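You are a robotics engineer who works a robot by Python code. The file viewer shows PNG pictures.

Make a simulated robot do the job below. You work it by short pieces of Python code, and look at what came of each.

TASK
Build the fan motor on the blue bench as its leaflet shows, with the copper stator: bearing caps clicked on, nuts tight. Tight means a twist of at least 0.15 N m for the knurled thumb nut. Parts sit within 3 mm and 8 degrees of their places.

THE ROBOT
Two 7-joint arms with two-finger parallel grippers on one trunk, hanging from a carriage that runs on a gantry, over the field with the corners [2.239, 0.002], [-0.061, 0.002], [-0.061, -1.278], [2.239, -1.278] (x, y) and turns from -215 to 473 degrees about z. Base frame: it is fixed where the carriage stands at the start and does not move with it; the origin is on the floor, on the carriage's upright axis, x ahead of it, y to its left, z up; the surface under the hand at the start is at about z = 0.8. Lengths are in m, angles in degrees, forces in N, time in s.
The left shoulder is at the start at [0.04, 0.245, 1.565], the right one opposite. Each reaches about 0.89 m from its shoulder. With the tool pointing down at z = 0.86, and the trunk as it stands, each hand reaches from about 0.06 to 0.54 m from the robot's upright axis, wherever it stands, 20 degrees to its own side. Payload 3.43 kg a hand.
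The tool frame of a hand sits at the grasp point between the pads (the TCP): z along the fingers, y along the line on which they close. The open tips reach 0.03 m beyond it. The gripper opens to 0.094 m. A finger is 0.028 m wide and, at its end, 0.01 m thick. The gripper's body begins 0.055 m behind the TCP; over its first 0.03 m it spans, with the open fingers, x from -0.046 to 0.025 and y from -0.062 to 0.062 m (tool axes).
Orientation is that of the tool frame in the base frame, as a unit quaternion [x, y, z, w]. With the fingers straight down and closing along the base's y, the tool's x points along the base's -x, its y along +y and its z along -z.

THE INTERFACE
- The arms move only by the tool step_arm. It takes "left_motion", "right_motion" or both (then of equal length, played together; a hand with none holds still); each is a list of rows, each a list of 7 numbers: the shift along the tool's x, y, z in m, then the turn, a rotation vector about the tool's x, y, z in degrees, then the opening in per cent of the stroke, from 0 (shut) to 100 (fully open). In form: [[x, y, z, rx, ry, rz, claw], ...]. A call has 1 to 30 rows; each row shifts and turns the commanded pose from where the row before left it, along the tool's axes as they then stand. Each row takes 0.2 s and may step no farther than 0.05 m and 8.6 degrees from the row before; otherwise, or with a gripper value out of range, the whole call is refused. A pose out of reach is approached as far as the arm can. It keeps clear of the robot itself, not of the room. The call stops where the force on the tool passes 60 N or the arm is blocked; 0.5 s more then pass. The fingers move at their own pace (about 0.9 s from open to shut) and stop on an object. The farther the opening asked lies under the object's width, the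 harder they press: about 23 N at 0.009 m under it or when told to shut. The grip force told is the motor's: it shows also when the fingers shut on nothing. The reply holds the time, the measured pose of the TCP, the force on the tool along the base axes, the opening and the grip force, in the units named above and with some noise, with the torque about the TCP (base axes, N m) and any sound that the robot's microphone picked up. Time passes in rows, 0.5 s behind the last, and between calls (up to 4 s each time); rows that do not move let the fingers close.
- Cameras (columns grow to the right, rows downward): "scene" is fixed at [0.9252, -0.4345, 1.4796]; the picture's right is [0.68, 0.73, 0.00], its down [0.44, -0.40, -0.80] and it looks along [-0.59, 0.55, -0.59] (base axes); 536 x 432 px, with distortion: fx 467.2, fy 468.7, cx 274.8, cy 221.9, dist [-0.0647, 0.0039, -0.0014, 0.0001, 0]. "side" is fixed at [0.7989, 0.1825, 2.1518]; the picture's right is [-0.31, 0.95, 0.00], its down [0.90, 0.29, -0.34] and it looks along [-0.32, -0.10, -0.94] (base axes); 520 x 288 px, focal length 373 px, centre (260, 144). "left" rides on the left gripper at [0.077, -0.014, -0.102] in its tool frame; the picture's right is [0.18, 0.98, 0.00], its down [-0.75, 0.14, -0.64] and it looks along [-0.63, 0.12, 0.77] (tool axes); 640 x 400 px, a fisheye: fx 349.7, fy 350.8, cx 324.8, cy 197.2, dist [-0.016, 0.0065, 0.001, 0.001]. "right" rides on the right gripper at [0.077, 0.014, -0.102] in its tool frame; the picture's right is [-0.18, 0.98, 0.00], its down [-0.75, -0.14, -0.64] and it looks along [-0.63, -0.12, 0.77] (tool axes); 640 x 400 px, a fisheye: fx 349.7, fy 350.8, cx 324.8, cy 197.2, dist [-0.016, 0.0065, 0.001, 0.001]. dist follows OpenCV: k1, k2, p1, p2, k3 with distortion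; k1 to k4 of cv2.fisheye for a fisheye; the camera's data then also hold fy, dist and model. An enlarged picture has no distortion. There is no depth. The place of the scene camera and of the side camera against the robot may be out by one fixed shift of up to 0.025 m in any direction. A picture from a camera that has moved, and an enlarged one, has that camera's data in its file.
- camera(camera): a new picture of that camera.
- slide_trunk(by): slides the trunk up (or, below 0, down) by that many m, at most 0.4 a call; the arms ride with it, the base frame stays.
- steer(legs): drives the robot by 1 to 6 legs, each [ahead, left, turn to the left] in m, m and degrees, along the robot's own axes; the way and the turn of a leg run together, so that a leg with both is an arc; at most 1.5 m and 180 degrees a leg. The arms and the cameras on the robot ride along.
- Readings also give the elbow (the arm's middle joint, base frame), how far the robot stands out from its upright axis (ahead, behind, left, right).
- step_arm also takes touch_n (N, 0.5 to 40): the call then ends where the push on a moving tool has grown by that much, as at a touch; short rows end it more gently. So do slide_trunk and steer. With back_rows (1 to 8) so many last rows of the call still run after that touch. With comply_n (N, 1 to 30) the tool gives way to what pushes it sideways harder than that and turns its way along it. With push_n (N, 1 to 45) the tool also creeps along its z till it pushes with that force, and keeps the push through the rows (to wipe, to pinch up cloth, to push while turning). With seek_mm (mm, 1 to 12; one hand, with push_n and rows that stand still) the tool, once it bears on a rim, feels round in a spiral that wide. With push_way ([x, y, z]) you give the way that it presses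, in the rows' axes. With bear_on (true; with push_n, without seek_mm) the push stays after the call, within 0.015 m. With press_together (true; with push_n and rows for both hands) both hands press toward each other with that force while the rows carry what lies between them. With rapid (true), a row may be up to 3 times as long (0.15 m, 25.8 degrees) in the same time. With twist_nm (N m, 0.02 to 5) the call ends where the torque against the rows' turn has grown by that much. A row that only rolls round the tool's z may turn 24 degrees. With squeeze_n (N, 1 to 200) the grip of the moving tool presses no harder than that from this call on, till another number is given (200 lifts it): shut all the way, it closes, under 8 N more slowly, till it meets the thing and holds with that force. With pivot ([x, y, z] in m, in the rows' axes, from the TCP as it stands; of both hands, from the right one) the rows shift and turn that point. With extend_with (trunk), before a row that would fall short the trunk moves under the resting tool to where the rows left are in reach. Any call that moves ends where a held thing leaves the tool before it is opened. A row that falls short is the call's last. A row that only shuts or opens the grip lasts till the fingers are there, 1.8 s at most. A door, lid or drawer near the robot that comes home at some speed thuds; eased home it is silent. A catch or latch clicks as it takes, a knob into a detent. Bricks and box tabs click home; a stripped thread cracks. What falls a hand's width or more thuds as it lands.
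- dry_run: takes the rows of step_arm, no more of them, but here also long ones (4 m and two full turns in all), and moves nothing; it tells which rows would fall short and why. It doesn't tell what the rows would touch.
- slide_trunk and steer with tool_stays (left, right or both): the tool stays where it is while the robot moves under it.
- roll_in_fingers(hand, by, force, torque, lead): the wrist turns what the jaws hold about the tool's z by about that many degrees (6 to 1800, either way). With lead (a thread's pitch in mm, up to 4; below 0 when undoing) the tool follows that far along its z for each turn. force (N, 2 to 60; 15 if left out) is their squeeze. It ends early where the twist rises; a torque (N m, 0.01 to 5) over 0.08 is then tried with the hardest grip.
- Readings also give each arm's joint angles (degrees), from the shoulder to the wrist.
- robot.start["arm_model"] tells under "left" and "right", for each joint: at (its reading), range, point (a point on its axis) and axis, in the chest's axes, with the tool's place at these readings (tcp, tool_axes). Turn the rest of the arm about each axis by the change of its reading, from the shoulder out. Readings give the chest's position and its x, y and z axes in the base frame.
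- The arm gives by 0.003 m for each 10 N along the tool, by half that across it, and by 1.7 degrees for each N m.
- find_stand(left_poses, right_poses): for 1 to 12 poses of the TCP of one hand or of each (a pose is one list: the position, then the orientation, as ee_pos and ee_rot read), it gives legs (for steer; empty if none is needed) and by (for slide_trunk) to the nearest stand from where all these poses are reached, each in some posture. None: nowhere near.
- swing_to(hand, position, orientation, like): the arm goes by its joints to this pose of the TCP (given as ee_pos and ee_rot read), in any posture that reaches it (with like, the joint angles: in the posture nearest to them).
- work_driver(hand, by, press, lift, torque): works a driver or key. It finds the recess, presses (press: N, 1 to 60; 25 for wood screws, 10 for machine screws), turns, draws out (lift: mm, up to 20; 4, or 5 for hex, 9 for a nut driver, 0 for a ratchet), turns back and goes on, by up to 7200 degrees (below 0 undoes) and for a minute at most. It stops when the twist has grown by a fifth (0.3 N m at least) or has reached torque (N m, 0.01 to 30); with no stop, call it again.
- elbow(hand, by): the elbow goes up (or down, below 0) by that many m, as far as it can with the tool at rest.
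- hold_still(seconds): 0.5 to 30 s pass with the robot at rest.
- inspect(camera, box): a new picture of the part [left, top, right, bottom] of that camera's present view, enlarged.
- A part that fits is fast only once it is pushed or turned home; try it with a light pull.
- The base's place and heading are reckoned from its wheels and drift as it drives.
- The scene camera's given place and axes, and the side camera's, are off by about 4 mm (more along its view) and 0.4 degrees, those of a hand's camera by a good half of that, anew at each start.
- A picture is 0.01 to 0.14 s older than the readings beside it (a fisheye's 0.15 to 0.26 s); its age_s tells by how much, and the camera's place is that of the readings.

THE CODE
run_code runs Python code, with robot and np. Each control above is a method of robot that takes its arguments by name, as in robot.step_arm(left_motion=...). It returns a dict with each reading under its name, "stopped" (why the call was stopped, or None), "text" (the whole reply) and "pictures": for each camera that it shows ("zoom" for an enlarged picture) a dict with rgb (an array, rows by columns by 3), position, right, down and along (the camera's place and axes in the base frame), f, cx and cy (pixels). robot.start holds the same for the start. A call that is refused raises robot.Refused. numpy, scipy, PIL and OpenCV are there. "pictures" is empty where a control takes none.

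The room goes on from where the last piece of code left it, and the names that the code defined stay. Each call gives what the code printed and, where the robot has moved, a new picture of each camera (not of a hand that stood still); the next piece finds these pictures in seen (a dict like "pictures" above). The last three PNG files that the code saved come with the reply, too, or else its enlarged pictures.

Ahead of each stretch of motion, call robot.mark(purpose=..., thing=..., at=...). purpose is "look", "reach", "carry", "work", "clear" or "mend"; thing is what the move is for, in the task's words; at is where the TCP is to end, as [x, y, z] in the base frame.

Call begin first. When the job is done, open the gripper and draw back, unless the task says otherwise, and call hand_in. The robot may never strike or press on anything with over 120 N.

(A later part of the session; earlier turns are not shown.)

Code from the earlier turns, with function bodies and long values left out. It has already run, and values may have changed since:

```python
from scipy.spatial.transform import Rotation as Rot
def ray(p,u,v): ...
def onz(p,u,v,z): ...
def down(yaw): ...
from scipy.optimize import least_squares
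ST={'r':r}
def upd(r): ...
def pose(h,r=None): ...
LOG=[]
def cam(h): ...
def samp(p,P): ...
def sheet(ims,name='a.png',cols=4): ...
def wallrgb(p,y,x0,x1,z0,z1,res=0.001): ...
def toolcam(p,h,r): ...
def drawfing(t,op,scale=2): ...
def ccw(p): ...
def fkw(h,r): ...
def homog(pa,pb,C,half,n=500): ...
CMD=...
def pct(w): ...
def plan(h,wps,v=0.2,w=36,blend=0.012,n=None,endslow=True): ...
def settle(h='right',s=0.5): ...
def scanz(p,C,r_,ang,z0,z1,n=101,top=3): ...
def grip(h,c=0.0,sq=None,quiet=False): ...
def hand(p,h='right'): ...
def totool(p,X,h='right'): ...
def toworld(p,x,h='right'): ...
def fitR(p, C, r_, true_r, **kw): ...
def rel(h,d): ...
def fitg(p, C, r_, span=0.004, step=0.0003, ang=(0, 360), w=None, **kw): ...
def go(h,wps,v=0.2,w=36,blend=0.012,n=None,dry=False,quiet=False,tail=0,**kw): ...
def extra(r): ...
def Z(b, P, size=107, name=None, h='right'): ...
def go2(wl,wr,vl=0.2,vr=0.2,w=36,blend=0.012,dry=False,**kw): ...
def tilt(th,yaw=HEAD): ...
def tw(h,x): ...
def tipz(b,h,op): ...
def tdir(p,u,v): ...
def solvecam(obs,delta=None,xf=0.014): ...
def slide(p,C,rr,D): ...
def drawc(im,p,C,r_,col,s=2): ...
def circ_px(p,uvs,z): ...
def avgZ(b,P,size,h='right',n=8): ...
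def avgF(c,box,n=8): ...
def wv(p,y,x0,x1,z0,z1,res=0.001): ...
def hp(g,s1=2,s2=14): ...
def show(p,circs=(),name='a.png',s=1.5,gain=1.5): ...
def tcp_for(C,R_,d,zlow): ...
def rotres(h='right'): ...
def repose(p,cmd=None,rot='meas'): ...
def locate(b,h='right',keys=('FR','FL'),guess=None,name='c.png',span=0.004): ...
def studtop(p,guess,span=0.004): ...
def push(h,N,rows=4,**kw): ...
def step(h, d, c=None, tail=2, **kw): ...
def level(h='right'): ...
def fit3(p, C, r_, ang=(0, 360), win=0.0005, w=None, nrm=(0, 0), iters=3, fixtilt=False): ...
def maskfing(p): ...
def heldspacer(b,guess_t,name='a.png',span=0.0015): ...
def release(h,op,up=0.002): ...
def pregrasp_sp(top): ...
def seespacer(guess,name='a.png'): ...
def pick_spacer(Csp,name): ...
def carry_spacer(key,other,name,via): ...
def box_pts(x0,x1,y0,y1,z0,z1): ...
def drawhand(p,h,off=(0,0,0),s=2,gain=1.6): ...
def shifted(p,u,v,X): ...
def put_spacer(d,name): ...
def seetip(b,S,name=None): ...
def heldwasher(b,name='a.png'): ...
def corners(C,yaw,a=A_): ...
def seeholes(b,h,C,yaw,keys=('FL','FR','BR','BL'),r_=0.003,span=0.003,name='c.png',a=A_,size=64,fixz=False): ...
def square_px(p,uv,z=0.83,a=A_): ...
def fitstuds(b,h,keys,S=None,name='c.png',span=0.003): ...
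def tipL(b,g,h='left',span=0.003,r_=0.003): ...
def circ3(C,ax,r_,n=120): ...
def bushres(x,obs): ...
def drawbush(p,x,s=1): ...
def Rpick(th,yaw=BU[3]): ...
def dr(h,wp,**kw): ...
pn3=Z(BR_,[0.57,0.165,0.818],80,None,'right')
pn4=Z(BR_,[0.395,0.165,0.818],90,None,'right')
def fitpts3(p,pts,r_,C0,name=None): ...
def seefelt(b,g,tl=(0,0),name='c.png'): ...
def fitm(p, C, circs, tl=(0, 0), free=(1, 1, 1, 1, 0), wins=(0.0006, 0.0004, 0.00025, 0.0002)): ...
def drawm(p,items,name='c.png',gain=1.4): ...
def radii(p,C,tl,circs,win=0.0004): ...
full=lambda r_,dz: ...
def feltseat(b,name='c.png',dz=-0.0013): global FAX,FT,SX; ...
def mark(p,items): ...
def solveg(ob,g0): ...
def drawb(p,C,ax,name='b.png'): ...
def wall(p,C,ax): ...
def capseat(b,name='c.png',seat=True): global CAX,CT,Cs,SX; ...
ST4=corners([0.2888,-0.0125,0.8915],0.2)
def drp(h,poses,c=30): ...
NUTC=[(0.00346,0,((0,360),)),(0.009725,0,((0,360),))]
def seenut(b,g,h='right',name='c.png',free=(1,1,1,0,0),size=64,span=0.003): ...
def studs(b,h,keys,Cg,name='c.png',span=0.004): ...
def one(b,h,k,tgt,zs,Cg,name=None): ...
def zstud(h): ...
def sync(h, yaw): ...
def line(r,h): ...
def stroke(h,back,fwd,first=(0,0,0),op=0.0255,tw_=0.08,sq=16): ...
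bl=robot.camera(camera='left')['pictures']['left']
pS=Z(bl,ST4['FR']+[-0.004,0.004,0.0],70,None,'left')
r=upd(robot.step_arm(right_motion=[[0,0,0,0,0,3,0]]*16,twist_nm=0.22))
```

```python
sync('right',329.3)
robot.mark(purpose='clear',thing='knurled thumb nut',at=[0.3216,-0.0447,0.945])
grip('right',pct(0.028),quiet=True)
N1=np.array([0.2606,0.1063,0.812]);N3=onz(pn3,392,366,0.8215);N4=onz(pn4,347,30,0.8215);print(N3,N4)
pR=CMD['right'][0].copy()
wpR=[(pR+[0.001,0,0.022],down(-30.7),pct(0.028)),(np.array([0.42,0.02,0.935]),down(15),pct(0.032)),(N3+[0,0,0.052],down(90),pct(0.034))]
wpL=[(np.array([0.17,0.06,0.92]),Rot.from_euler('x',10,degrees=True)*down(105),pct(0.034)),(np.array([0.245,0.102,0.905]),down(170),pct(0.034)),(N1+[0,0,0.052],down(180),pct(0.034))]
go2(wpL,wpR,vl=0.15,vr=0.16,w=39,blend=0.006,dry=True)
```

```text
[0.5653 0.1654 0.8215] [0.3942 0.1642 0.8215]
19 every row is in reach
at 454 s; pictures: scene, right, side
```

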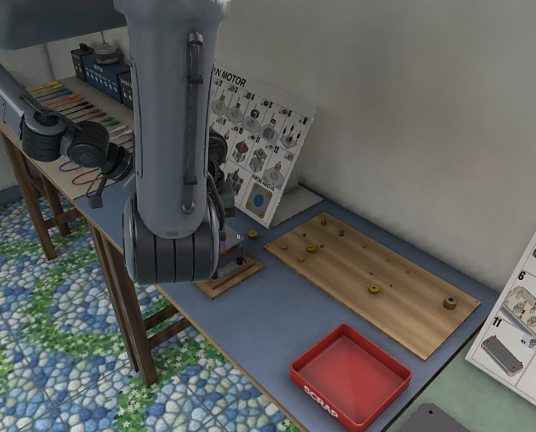

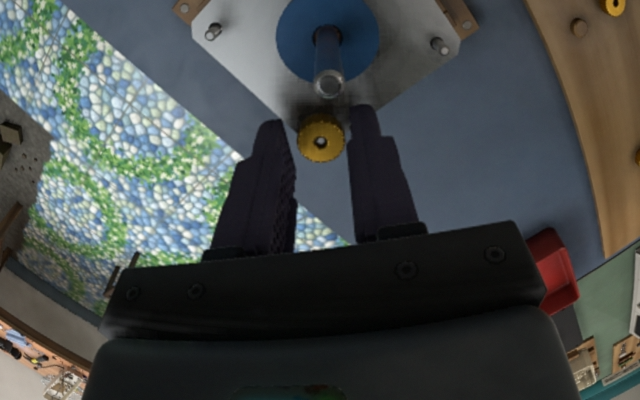

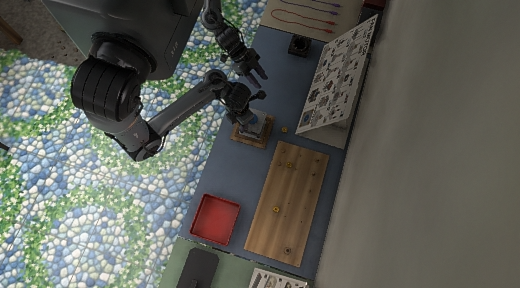

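```python
robot.mark(purpose='reach',thing='knurled thumb nuts',at=[0.2606,0.1063,0.837])
go2(wpL,wpR,vl=0.15,vr=0.16,w=39,blend=0.006)
def nutfind(b,h,g,name):
    p=Z(b,g,64,None,h);maskfing(p)
    c,rr,e,sh=fitg(p,g,0.00346,span=0.004,step=0.00025,wins=(0.0003,0.0002))
    C3,t3,e,sh=fitm(p,c,NUTC,free=(1,1,1,0,0),wins=(0.0004,0.0002,0.00015));print(h,'hole',c,round(rr*2000,2),'both',C3,round(e,3),round(sh,2))
    return c,C3,drawm(p,[(C3,t3,NUTC),(c,(0,0),NUTC)],None,1.2)
bl=settle('left');cL,CL,i1=nutfind(bl,'left',N1,None);print(rotres('left'))
b=settle('right');cR,CR,i2=nutfind(b,'right',N3,None);print(rotres('right'))
sheet([i1,i2],'a.png',2)
```

```text
t=457.9 left cmd [0.2606 0.1063 0.864 ] read-cmd [ 0.3  0.1 -1. ] rot [-0.5  0.1 -0.5] F [-0.8, 0.4, 0.0] open 0.0339 q [-3.3, -4.0, -29.9, 78.3, 22.5, -77.0, 96.5]
t=457.9 right cmd [0.5653 0.1654 0.8735] read-cmd [-1.6  0.3  0.4] rot [-0.4 -0.1 -0.2] F [0.1, 0.3, 1.3] open 0.0336 q [-2.0, 1.9, 0.1, 81.3, -10.2, -79.6, 10.9]
 settle#124 tcp [0.2611 0.1063 0.8632] F [0.04, 0.23, -0.1] cam in tool(read) [  76.733  -16.252 -102.284] (cmd) [  77.6  -16.3 -101.2]
left hole [0.2614 0.1086 0.812 ] 6.72 both [0.2646 0.1094 0.8183] 0.077 0.61
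(array([-0.46,  0.11, -0.57]), array([-0.2 ,  0.18, -0.73]))
 settle#125 tcp [0.5636 0.1655 0.8739] F [0.22, 0.04, 0.04] cam in tool(read) [  77.9617   14.7366 -101.4724] (cmd) [  77.0838   16.7504 -102.4   ]
right hole [0.5662 0.1636 0.8215] 6.89 both [0.5662 0.1638 0.8211] 0.034 0.85
(array([-0.41, -0.08, -0.16]), array([-0.43, -0.06, -0.23]))
at 459 s; pictures: scene, right, left, side, a.png
```

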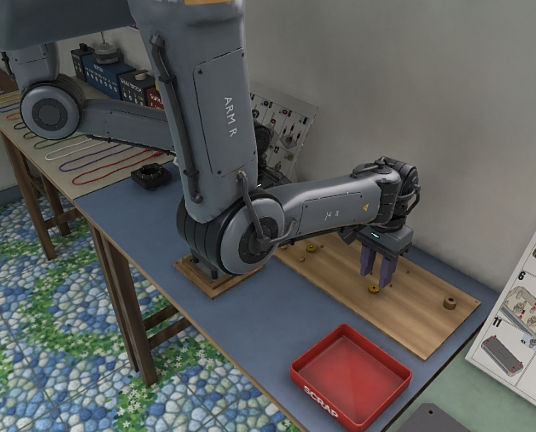

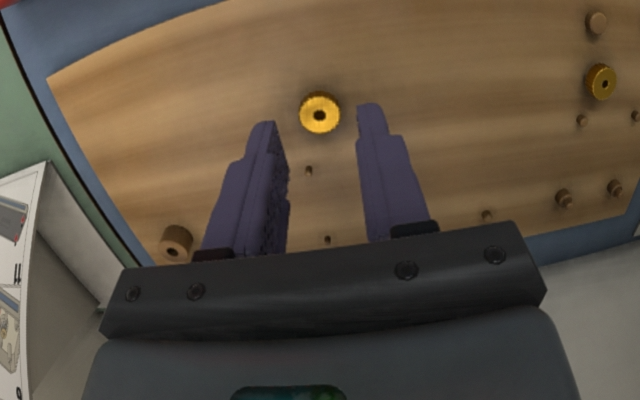

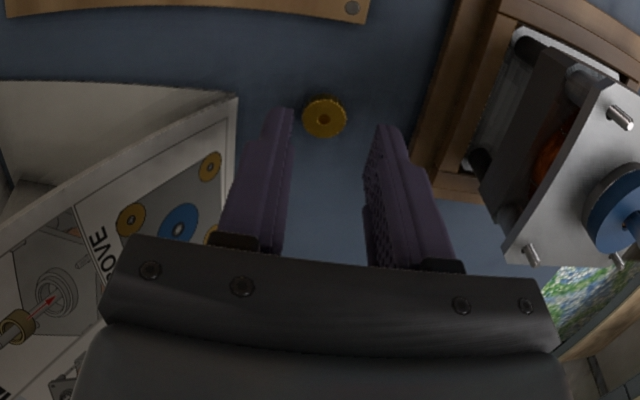

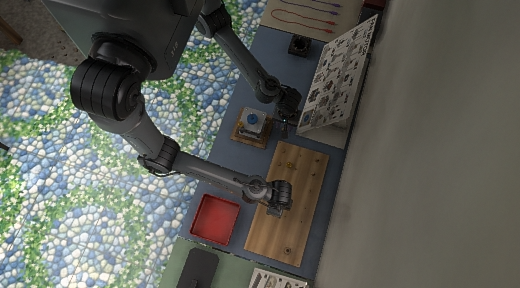

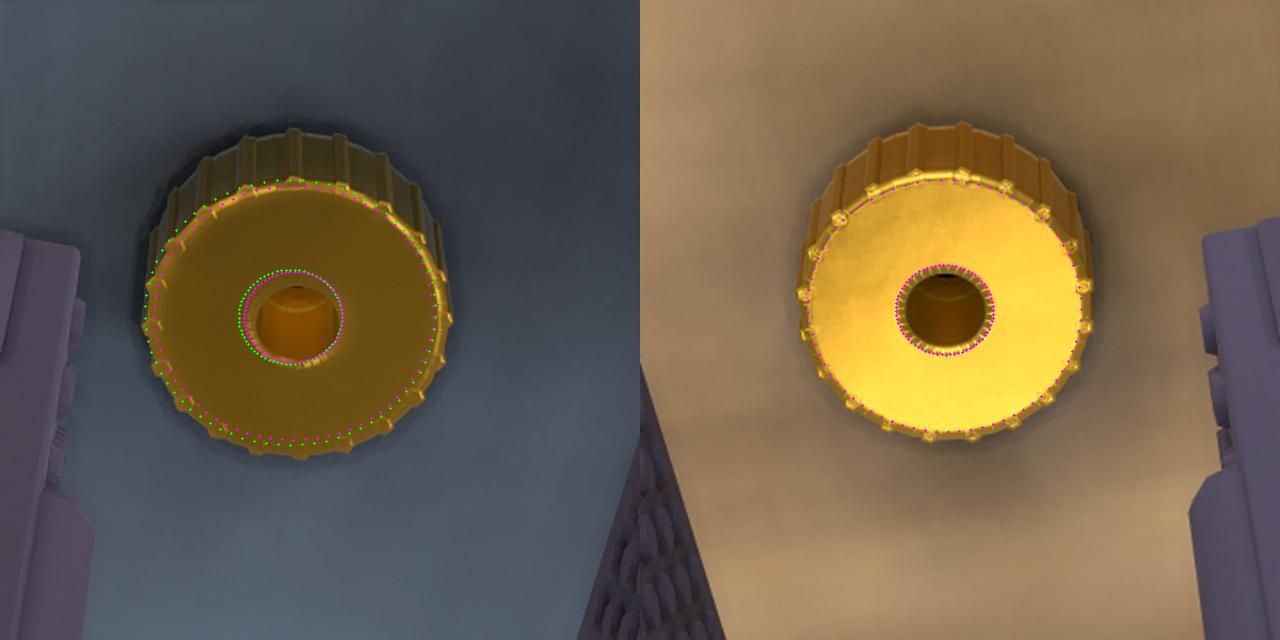

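```python
pR_=[p for p in LOG if p.get('hist')==125][-1];pL_=[p for p in LOG if p.get('hist')==124][-1]
def nutsil(p,C):
    az=np.degrees(np.arctan2(*(p['position']-C)[[1,0]]))
    return az
az=nutsil(pR_,CR);print(az)
radii(pR_,CR,(0,0),[(0.0102,-0.0005,[(az+u,az+u+20) for u in range(110,250,20)]),(0.0102,-0.0085,[(az+u,az+u+20) for u in range(-60,60,20)]),(0.0029,-0.0006,[(az+u,az+u+20) for u in range(-60,60,20)])],win=0.0007)
```

```text
-103.08567756651222
   r 0.0102 -0.0005 [(np.float64(6.914322433487783), np.float64(26.914322433487783), -0.36), (np.float64(26.914322433487783), np.float64(46.91432243348778), -0.26), (np.float64(46.91432243348778), np.float64(66.91432243348778), -0.24), (np.float64(66.91432243348778), np.float64(86.91432243348778), -0.19), (np.float64(86.91432243348778), np.float64(106.91432243348778), -0.21), (np.float64(106.91432243348778), np.float64(126.91432243348778), -0.25), (np.float64(126.91432243348778), np.float64(146.91432243348777), -0.32)]
   r 0.0102 -0.0085 [(np.float64(-163.08567756651223), np.float64(-143.08567756651223), 0.08), (np.float64(-143.08567756651223), np.float64(-123.08567756651223), 0.01), (np.float64(-123.08567756651222), np.float64(-103.08567756651222), -0.04), (np.float64(-103.08567756651222), np.float64(-83.08567756651222), -0.04), (np.float64(-83.08567756651222), np.float64(-63.08567756651222), -0.01), (np.float64(-63.08567756651222), np.float64(-43.08567756651222), 0.02)]
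   r 0.0029 -0.0006 [(np.float64(-163.08567756651223), np.float64(-143.08567756651223), 0.42), (np.float64(-143.08567756651223), np.float64(-123.08567756651223), 0.03), (np.float64(-123.08567756651222), np.float64(-103.08567756651222), -0.33), (np.float64(-103.08567756651222), np.float64(-83.08567756651222), -0.35), (np.float64(-83.08567756651222), np.float64(-63.08567756651222), 0.01), (np.float64(-63.08567756651222), np.float64(-43.08567756651222), 0.35)]
at 459 s; pictures: none, as the robot has not moved
```

```python
def ribs(p,pts,g,r_=None):
    o=p['position'];D=np.array([ray(p,u,v)[1] for u,v in pts])
    def f(x): Q=o+D*((g[2]-o[2])/D[:,2])[:,None];return (np.linalg.norm(Q[:,:2]-x[:2],axis=1)-x[2])*1000
    s=least_squares(f,[g[0],g[1],0.01],x_scale=1e-3);c=np.r_[s.x[:2],g[2]]
    return (c,s.x[2],np.abs(s.fun).max()) if r_ is None else (o+(c-o)*r_/s.x[2],np.abs(s.fun).max())
ptsR=[(u-640,v) for u,v in [(962,175),(1007,187),(1043,212),(1069,246),(1083,286),(1086,327),(1074,366),(1048,399),(1013,422),(973,436),(929,436),(888,425),(851,403),(822,372),(807,334),(804,294),(815,253),(839,218),(873,191),(917,177)]]
c,RRIB,e=ribs(pR_,ptsR,CR);print(c,RRIB,e)
ptsL=[(295,181),(341,187),(386,207),(421,238),(440,276),(448,319),(441,361),(419,396),(388,426),(348,447),(302,455),(256,449),(216,433),(181,403),(156,366),(146,324),(152,284),(178,243),(208,212),(251,189)]
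print(ribs(pL_,ptsL,np.array([0.2614,0.1086,0.8139])),ribs(pL_,ptsL,np.array([0.2614,0.1086,0.8139]),RRIB))
```

```text
[0.5662 0.1639 0.8211] 0.01015405685581832 0.17928181144327532
(array([0.262 , 0.1084, 0.8139]), np.float64(0.010351603061907341), np.float64(0.24255943866734359)) (array([0.2634, 0.1087, 0.8168]), np.float64(0.24255943866734359))
at 459 s; pictures: none, as the robot has not moved
```

```python
level('left');level('right')
N1=np.array([0.2622,0.1084,0.8140]);N3=CR.copy()
go2([(N1+[0,0,0.025],down(180),pct(0.030))],[(N3+[0,0,0.025],down(90),pct(0.030))],vl=0.05,vr=0.05)
b=settle('right');C3R,NTR=seenut(b,N3,name='a.png',span=0.002)
bl=settle('left');pL_=Z(bl,N1,64,None,'left');drawm(pL_,[(N1,(0,0),[(0.00346,0,((0,360),)),(0.01015,0,((0,360),))])],'b.png',1.8);print(rotres('left'),rotres('right'))
```

```text
t=460.3 left cmd [0.2622 0.1084 0.839 ] read-cmd [ 0.6  1.3 -0.4] rot [-0.2 -0.2  0.3] F [0.0, 0.7, 1.2] open 0.0309 q [-2.2, -6.3, -27.0, 72.0, 21.0, -72.0, 96.5]
t=460.3 right cmd [0.5662 0.1638 0.8461] read-cmd [-0.8  2.1  1.3] rot [ 0.2 -0.1  0.2] F [-0.2, -0.7, 0.9] open 0.0309 q [-0.8, 2.6, -0.8, 75.7, -9.5, -74.5, 10.7]
 settle#126 tcp [0.5654 0.1658 0.8473] F [0.26, 0.13, 0.17] cam in tool(read) [  76.5262   15.4738 -101.5476] (cmd) [  75.0192   16.2067 -102.4076]
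 nut [0.5652 0.1595 0.8243] in tool [ 4.33  1.01 21.82] [0. 0.] 0.093 0.52
 settle#127 tcp [0.2627 0.1096 0.8386] F [0.1, 0.09, 0.0] cam in tool(read) [  76.6043  -16.0303 -102.713 ] (cmd) [  76.8  -18.1 -102.4]
(array([-0.23, -0.11,  0.34]), array([-0.13, -0.01,  0.29])) (array([ 0.24, -0.08,  0.16]), array([ 0.1 , -0.12,  0.1 ]))
at 461 s; pictures: scene, right, left, side, a.png, b.png
```

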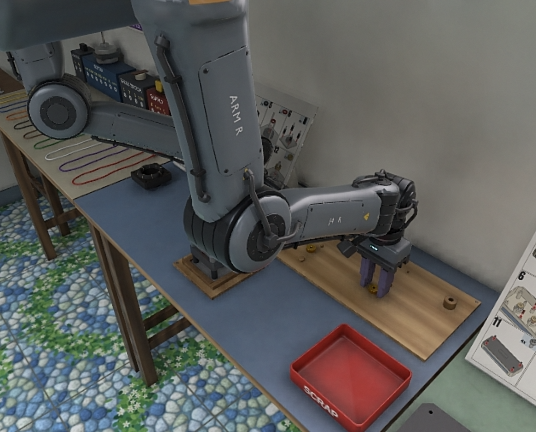

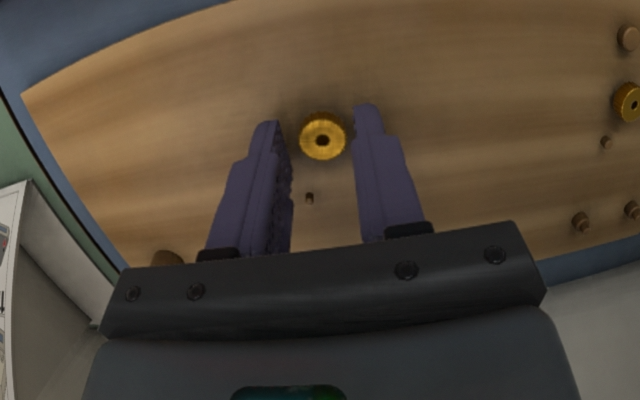

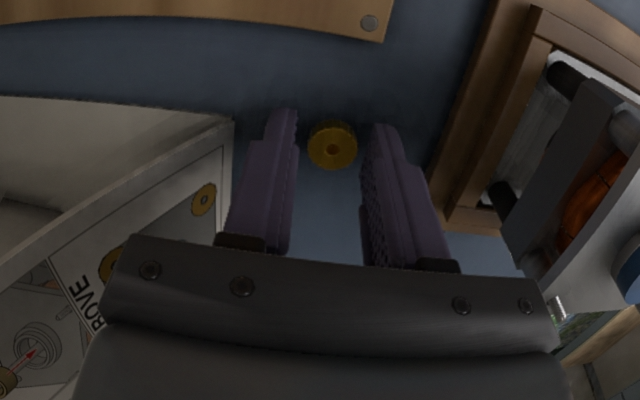

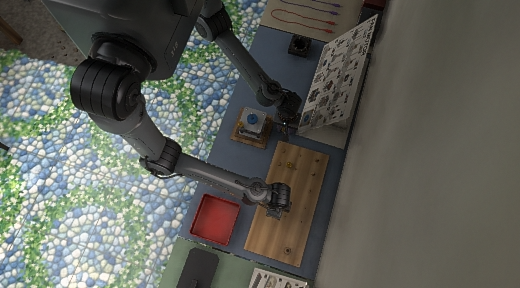

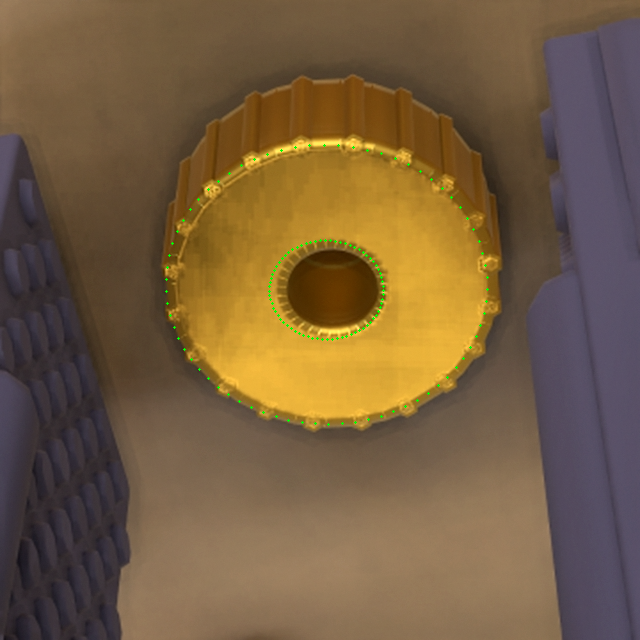

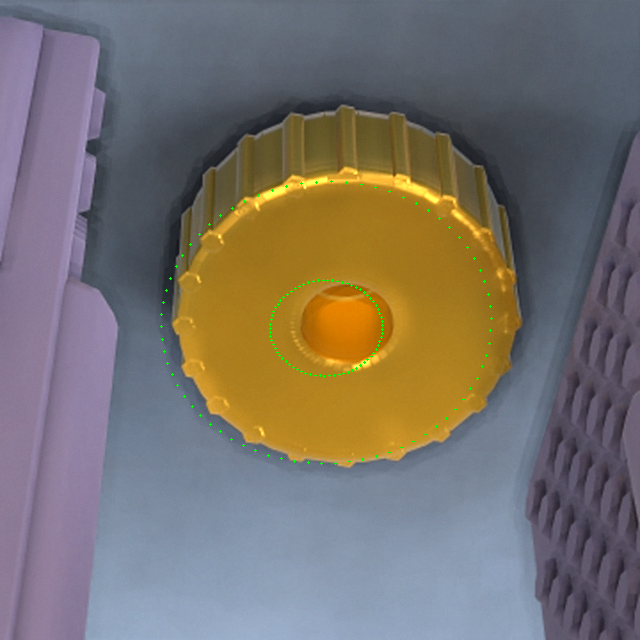

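```python
def hole(b,h,g,name=None):
    p=Z(b,g,64,None,h);o=p['position']
    # darkest/most orange blob near the guess, then the ring round it
    c,rr,e,sh=fitg(p,g,0.00346,span=0.003,step=0.0002,wins=(0.0003,0.0002))
    T=CMD[h][1].inv().apply(c-CMD[h][0]);print(h,'hole',c,'in tool',(T*1000).round(2),round(rr*2000,2),round(sh,2))
    return c,T,drawm(p,[(c,(0,0),[(0.00346,0,((0,360),)),(0.01015,0,((0,360),))])],name,1.5)
pR_=[p for p in LOG if p.get('hist')==126][-1]
xr=onz(pR_,332,290,0.8203);xl=onz(pL_,347,325,0.8140);dR=xr+[0,0,0.025]-CMD['right'][0];dL=xl+[0,0,0.025]-CMD['left'][0];print(dR*1000,dL*1000)
go2([(rel('left',dL*0.75),)],[(rel('right',dR*0.8),)],vl=0.02,vr=0.02)
b=settle('right');zr=0.8215-(ST['r']['right_ee_pos'][2]-CMD['right'][0][2]);cR,TR,i2=hole(b,'right',np.r_[xr[:2],zr])
bl=settle('left');zl=0.8136-(ST['r']['left_ee_pos'][2]-CMD['left'][0][2]);cL,TL,i1=hole(bl,'left',np.r_[xl[:2],zl]);sheet([i1,i2],'a.png',2)
```

```text
[-0.8924 -1.9521 -0.7924] [ 0.4825 -1.2274  0.    ]
t=461.8 left cmd [0.2626 0.1075 0.839 ] read-cmd [ 0.6  2.3 -0.3] rot [-0.2 -0.1  0.3] F [0.6, 1.0, 0.8] open 0.0309 q [-2.3, -6.3, -27.2, 72.1, 21.1, -72.0, 96.6]
t=461.8 right cmd [0.5655 0.1623 0.8455] read-cmd [0.1 0.7 1.1] rot [ 0.2 -0.1  0.2] F [-0.1, 0.2, 0.4] open 0.0309 q [-1.1, 2.7, -0.9, 75.8, -9.5, -74.3, 10.8]
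 settle#128 tcp [0.5658 0.163  0.8466] F [-0.28, -0.2, -0.29] cam in tool(read) [  77.1276   14.6752 -101.749 ] (cmd) [  76.8575   14.2928 -102.5415]
right hole [0.5649 0.162  0.8204] in tool [ 0.22  0.59 25.1 ] 6.95 0.87
 settle#129 tcp [0.2632 0.1098 0.8387] F [0.1, -0.22, -0.02] cam in tool(read) [  75.7993  -15.1408 -101.3601] (cmd) [  75.9381  -18.3205 -101.3   ]
left hole [0.2625 0.1075 0.8139] in tool [-0.08  0.01 25.1 ] 6.61 0.76
at 463 s; pictures: scene, side, a.png
```

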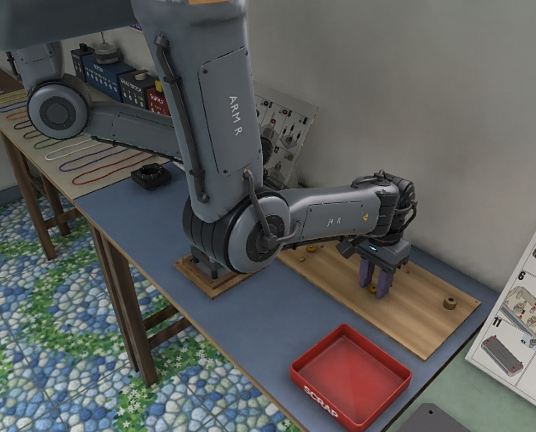

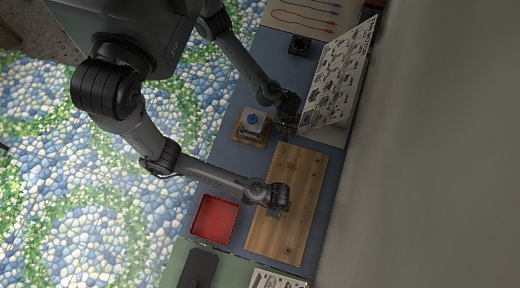

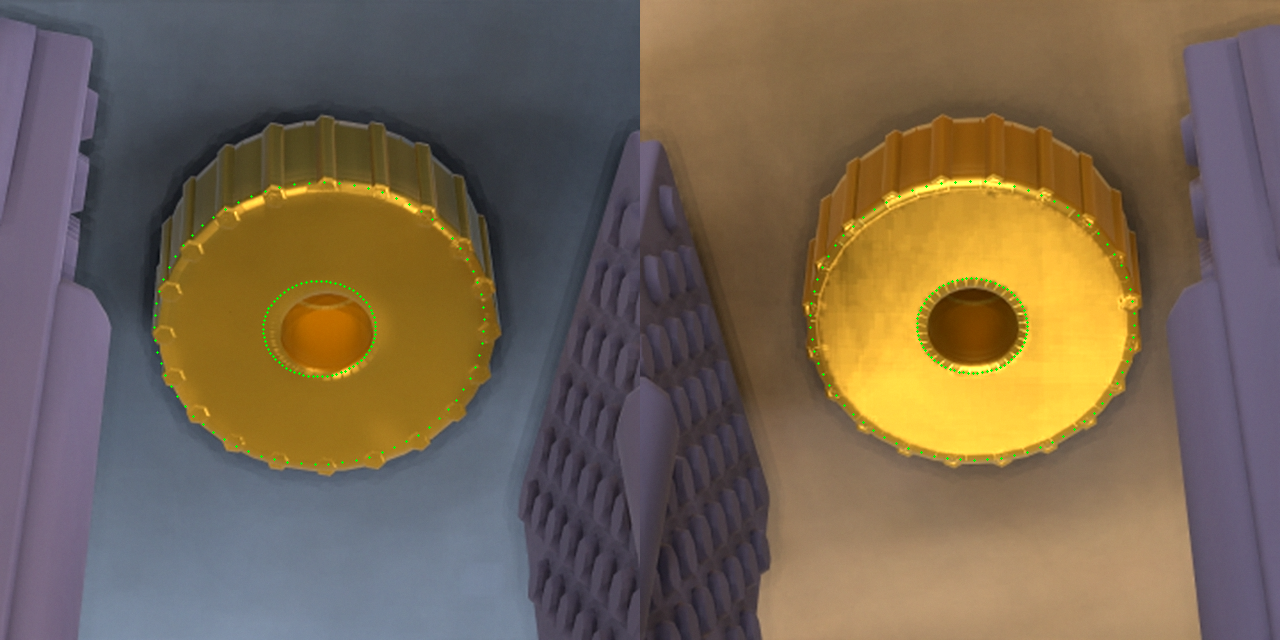

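```python
r=upd(robot.step_arm(left_motion=[[0,0,0,0,0,0,0]],right_motion=[[0,0,0,0,0,0,0]],squeeze_n=16));CMD['left'][2]=0;CMD['right'][2]=0
print(r['left_opening'],r['left_grasp_force'],r['right_opening'],r['right_grasp_force'])
robot.mark(purpose='carry',thing='knurled thumb nuts',at=[0.256,0.02,0.921])
R180=down(180)
wpL=[(rel('left',[0,-0.002,0.05]),R180,0),(np.array([0.258,0.075,0.947]),R180,0),(np.array([0.2555,0.0192,0.947]),R180,0)]
wpR=[(rel('right',[0,0,0.03]),down(90),0),(np.array([0.49,0.08,0.94]),down(180),0)]
go2(wpL,wpR,vl=0.12,vr=0.12,w=39,blend=0.006,dry=True)
go2(wpL,wpR,vl=0.12,vr=0.12,w=39,blend=0.006)
bl=settle('left');show(bl,name='b.png',s=2)
cL,TL,i1=hole(bl,'left',tw('left',[0,0,0.0251]),'a.png')
CgL,cs=studs(bl,'left',('BL','FL','BR'),np.array([0.2885,-0.0135,zstud('left')]));print('stud - nut',(cs['BL']-cL)*1000,rotres('left'))
```

```text
0.0188 15.3 0.0197 12.5
15 every row is in reach
t=468.0 left cmd [0.2555 0.0192 0.947 ] read-cmd [1.2 0.5 1. ] rot [0.  0.2 0.2] F [-0.2, 1.2, 0.0] open 0.0188 q [-9.9, 12.0, -48.1, 105.9, 35.5, -90.6, 103.2]
t=468.0 right cmd [0.49 0.08 0.94] read-cmd [0.  0.1 1.3] rot [ 0.3 -0.1  0.1] F [-0.3, 0.2, 0.4] open 0.0197 q [-12.9, 1.7, -3.3, 102.8, -53.0, -89.1, -32.8]
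 settle#130 tcp [0.2566 0.0197 0.9479] F [-0.1, 0.05, -0.09] cam in tool(read) [  77.3547  -15.5855 -102.3418] (cmd) [  78.8  -16.6 -102.9]
left hole [0.2552 0.0199 0.9219] in tool [-0.31 -0.74 25.1 ] 6.59 0.7
   BL [0.2559 0.0212 0.8904] 2.94 0.016 1.0
   FL [ 0.256  -0.0447  0.8904] 2.94 0.015 0.94
   BR [0.317  0.0155 0.8904] 2.89 0.074 0.79
 studs ['BL', 'FL', 'BR'] [ 0.2841 -0.0158  0.8825] yaw -1.42 res 2.74
stud - nut [ -2.9832  -2.2812 -39.4005] (array([-0.11,  0.23,  0.23]), array([0.32, 0.36, 0.07]))
at 469 s; pictures: scene, right, left, side, b.png, a.png, c.png
```

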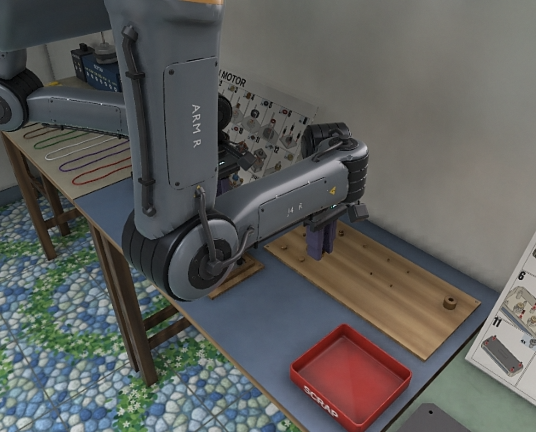

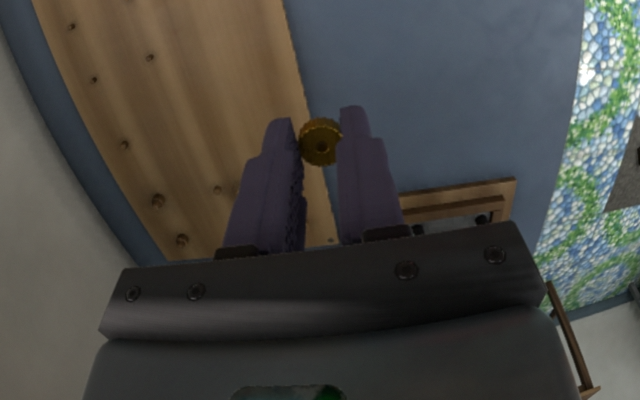

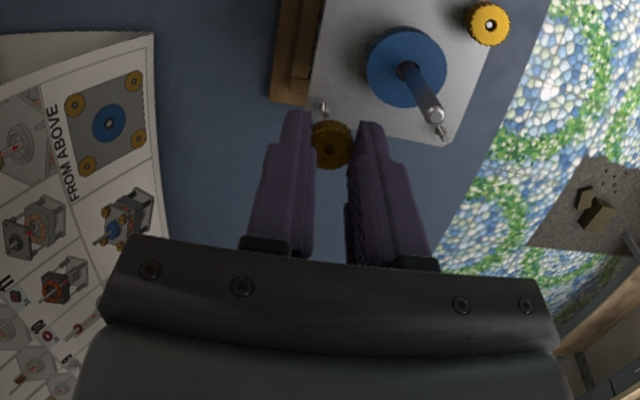

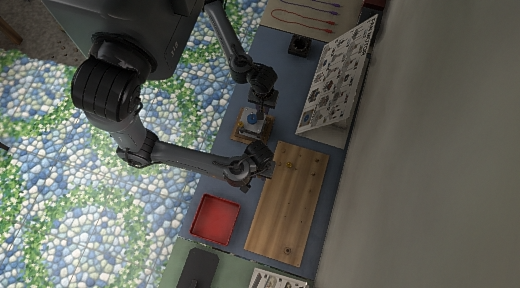

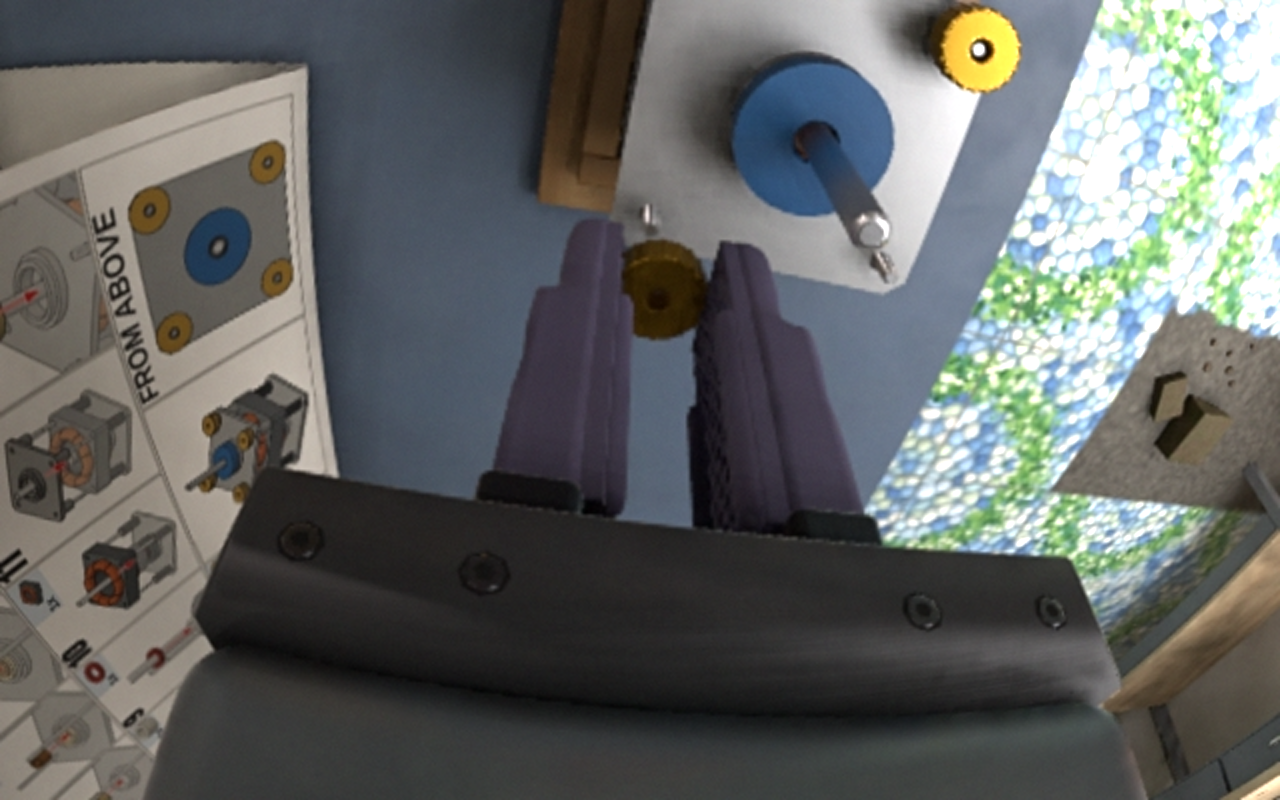

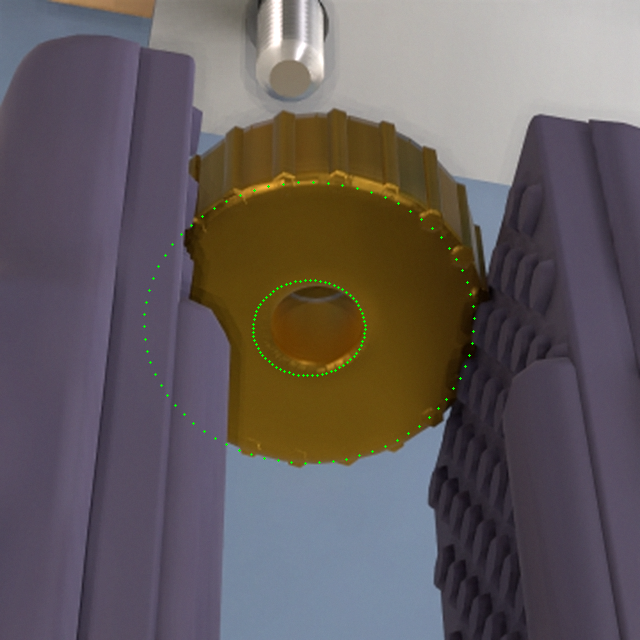

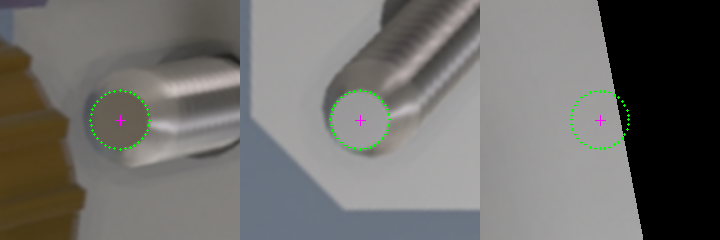

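```python
def capfit(b,h,g,free=(1,1,1,0,0),name=None):
    p=Z(b,g,125,None,h);maskfing(p)
    c,rr,e,sh=fitg(p,g,0.0194,span=0.004,step=0.0004,wins=(0.0006,0.0003))
    az=np.degrees(np.arctan2(*(p['position']-c)[[1,0]]))
    cc=[(0.0194,0,((az+20-180,az+340-180),))]
    C3,t3,e,sh=fitm(p,c,cc,free=free,wins=(0.0005,0.0003,0.0002));print(' cap',C3,round(e,3),round(sh,2))
    if name: drawm(p,[(C3,t3,cc)],name,1.3)
    return C3
CgL,cs=studs(bl,'left',('BL','FL'),np.array([0.289,-0.012,0.8912]),name=None)
NTL=np.array([-0.0003,-0.0003,0.0251])
Ccap=capfit(bl,'left',CgL+[-0.0002,-0.0004,0.002],name='a.png');print('cap - studs',(Ccap-CgL)*1000)
print('stud - nut',(cs['BL']-tw('left',NTL))*1000)
```

```text
BL [0.2563 0.0213 0.8912] 2.93 0.014 1.0
   FL [ 0.2564 -0.0443  0.8912] 2.94 0.013 0.96
 studs ['BL', 'FL'] [ 0.2893 -0.0114  0.8916] yaw 0.05 res 0.05
 cap [ 0.2882 -0.0116  0.8935] 0.027 0.94
cap - studs [-1.0787 -0.2488  1.8825]
stud - nut [  1.3271   1.7983 -30.2979]
at 469 s; pictures: a.png
```

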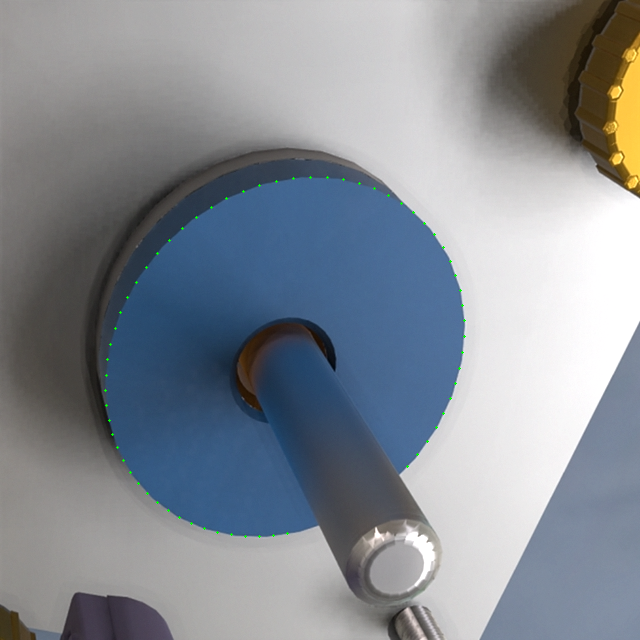

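```python
BLc=cs['BL']-Ccap
go('left',[(rel('left',[0.0013,0.0018,-0.0157]),)],v=0.03)
def chk(h,off,NT_,g,name=None):
    b=settle(h);C=capfit(b,h,g,name=name);d=C+off-tw(h,NT_);print(' stud - nut top',(d*1000).round(2));return C,d
Ccap,d=chk('left',BLc,NTL,Ccap,'a.png')
```

```text
t=469.7 left   cmd [0.2568 0.021  0.9313] read-cmd [0.6 1.2 0.3] rot [-0.1  0.2  0.2] F [-0.6, -0.2, -0.4] open 0.0188 14.9
 settle#131 tcp [0.2573 0.0219 0.9315] F [0.31, -0.05, -0.21] cam in tool(read) [  77.2543  -15.2864 -102.1408] (cmd) [  78.1  -16.7 -102. ]
 cap [ 0.2883 -0.0116  0.8938] 0.027 0.94
 stud - nut top [  0.14   0.   -14.23]
at 470 s; pictures: scene, left, side, a.png
```

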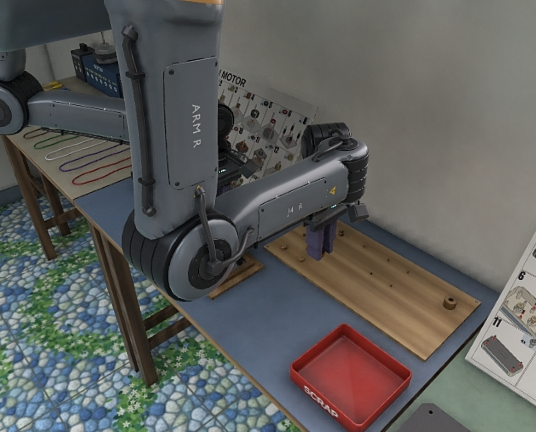

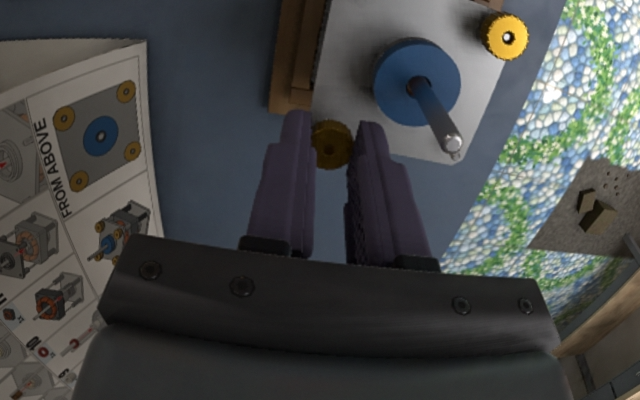

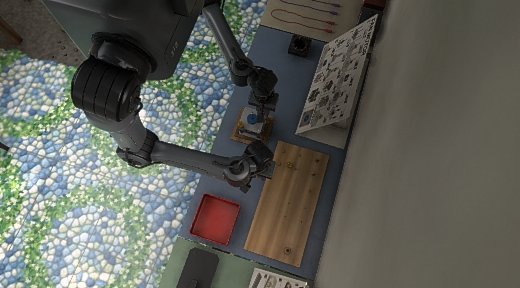

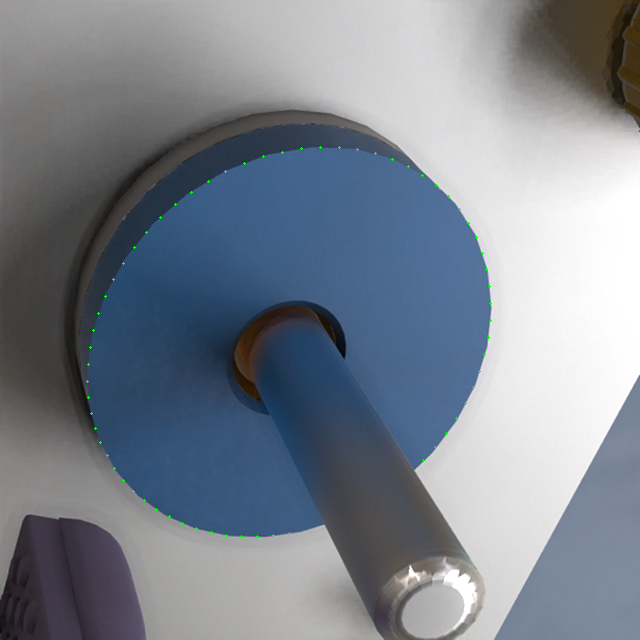

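```python
r=go('left',[(rel('left',[0,0,-0.0125]),)],v=0.008,touch_n=3,tail=2)
Ccap,d=chk('left',BLc,NTL,Ccap,None)
print(robot.dry_run(left_motion=[[0,0,0,0,0,22.5,0]]*13)['text'])
```

```text
t=472.3 left STOP: stopped in row 8 (left hand): the force on the tool changed by as much as was asked; the commanded pose now lies on the row's line, as far along as the tool got cmd [0.2568 0.021  0.9207] read-cmd [ 0.4  0.6 -0. ] rot [0.  0.2 0.2] F [0.4, 0.4, 0.6] open 0.0188 15.0
 settle#132 tcp [0.2572 0.0216 0.9207] F [0.05, -0.21, -0.04] cam in tool(read) [  77.1483  -14.3856 -102.7386] (cmd) [  77.9     -15.5    -102.3883]
 cap [ 0.2888 -0.0116  0.8928] 0.029 0.96
 stud - nut top [ 0.62  0.   -4.72]
every row is in reach
at 473 s; pictures: scene, left, side, 1176_zoom.png
```

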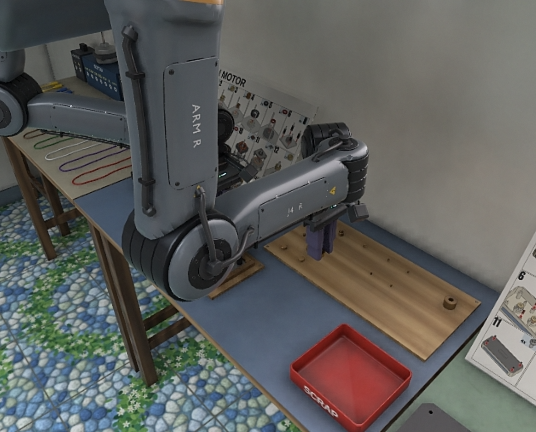

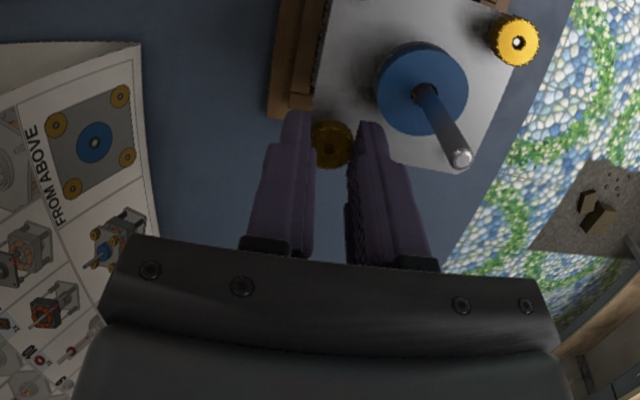

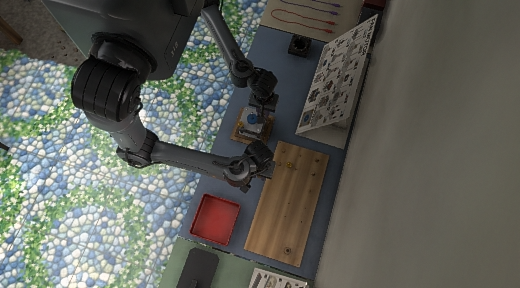

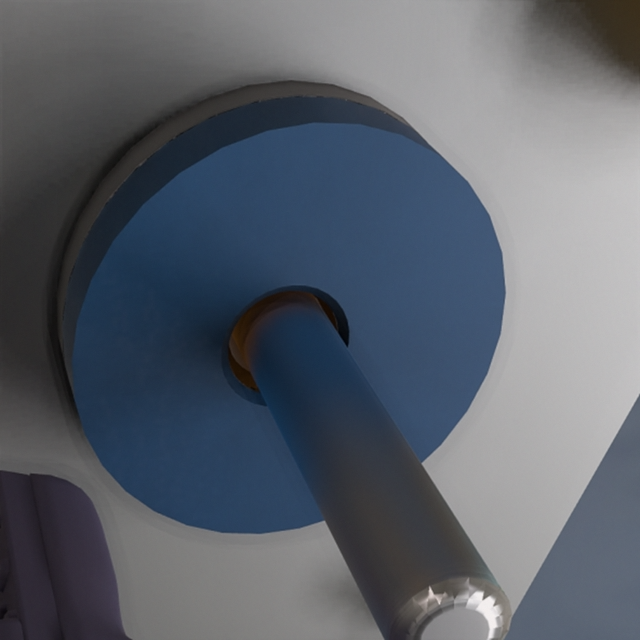

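```python
robot.mark(purpose='work',thing='knurled thumb nut',at=[0.2568,0.021,0.9178])
r=upd(robot.step_arm(left_motion=[[0,0,0,0,0,22.5,0]]*13,push_n=3,twist_nm=0.12));line(r,'left');print(r['left_joint angles'])
if not r['stopped']:
    r=stroke('left',292.5,292.5,first=(0,0,-0.0008))
```

```text
t=476.3 stop: None | pos [0.257, 0.0229, 0.9195] yaw 247.3 F [-0.3, 2.7, 3.0] T [0.09, -0.03, 0.01] open 0.0188 15.2
[13.5, 18.6, -54.5, 93.7, -80.2, -68.1, -70.1]
t=480.9 stop: None | pos [0.2571, 0.0223, 0.9202] yaw 180.5 F [-0.1, 0.2, 0.2] T [-0.01, 0.02, 0.03] open 0.0199 13.0
t=484.2 stop: None | pos [0.2559, 0.0214, 0.9186] yaw 247.4 F [-1.5, -1.4, 0.3] T [-0.05, 0.01, -0.02] open 0.0192 12.8
at 484 s; pictures: scene, left, side
```

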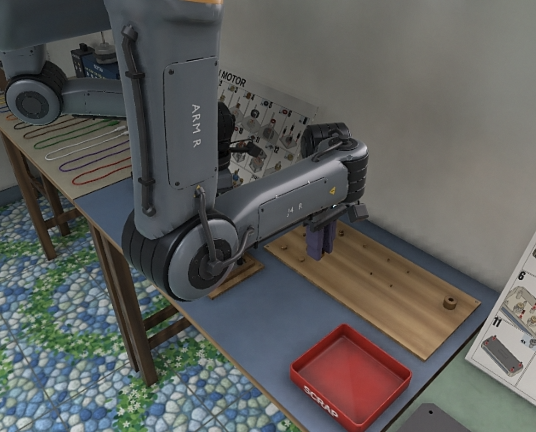

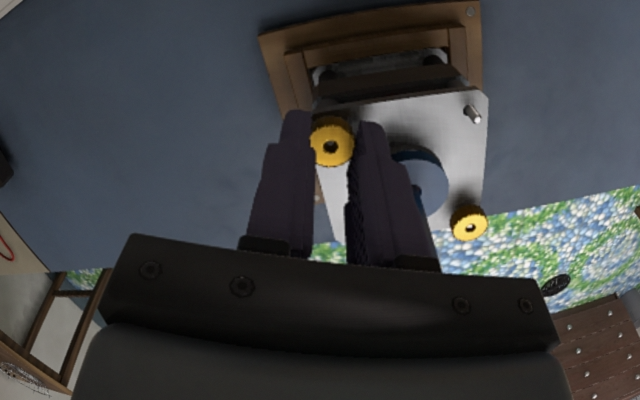

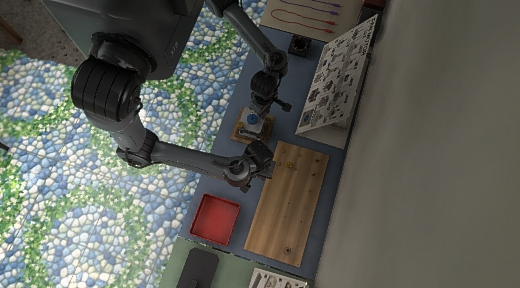

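```python
for i in range(3):
    r=stroke('left',292.5,292.5)
    if r['stopped']: break
print(r['left_joint angles'])
```

```text
t=489.0 stop: None | pos [0.2576, 0.0219, 0.9193] yaw 180.2 F [0.5, -0.7, -0.2] T [-0.01, 0.0, 0.03] open 0.0204 13.1
t=492.0 stop: None | pos [0.2563, 0.0228, 0.9183] yaw 247.7 F [-2.5, 1.0, 0.4] T [0.02, -0.02, 0.01] open 0.0187 12.7
t=496.8 stop: None | pos [0.2565, 0.0232, 0.9183] yaw 180.5 F [-0.7, 1.5, -0.4] T [-0.01, 0.02, 0.0] open 0.0201 12.9
t=499.8 stop: None | pos [0.2563, 0.0229, 0.917] yaw 247.6 F [-2.6, 3.0, 0.5] T [0.04, 0.03, 0.01] open 0.019 13.2
t=504.6 stop: None | pos [0.2579, 0.0215, 0.9164] yaw 180.5 F [-0.4, 0.7, 0.2] T [-0.01, 0.04, -0.01] open 0.0202 13.4
t=507.6 stop: None | pos [0.256, 0.0205, 0.9161] yaw 247.3 F [-2.0, -1.8, 5.0] T [-0.01, 0.06, 0.03] open 0.0189 12.2
[-1.0, 11.9, -36.4, 94.6, -70.3, -80.7, -96.1]
at 508 s; pictures: scene, left, side
```

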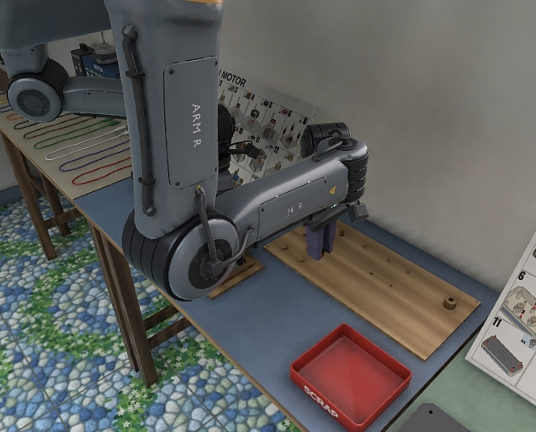

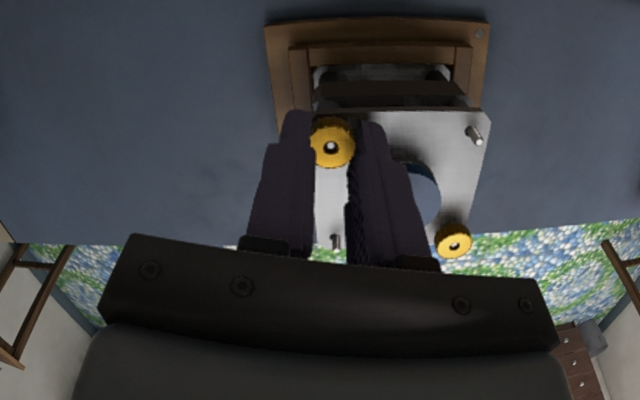

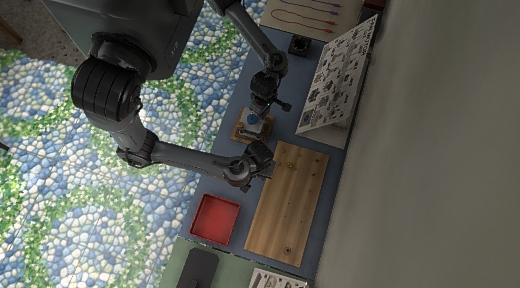

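```python
r=upd(robot.hold_still(seconds=0.5));line(r,'left');print(r['left_mean force'])
print(robot.dry_run(left_motion=[[0,0,0,0,0,3,0]]*25)['text'])
```

```text
t=508.1 stop: None | pos [0.256, 0.0206, 0.9161] yaw 247.3 F [-2.5, -1.5, 4.3] T [-0.03, 0.04, -0.01] open 0.0189 12.2
[-1.93, -2.06, 4.21]
every row is in reach
at 508 s; pictures: scene, side
```

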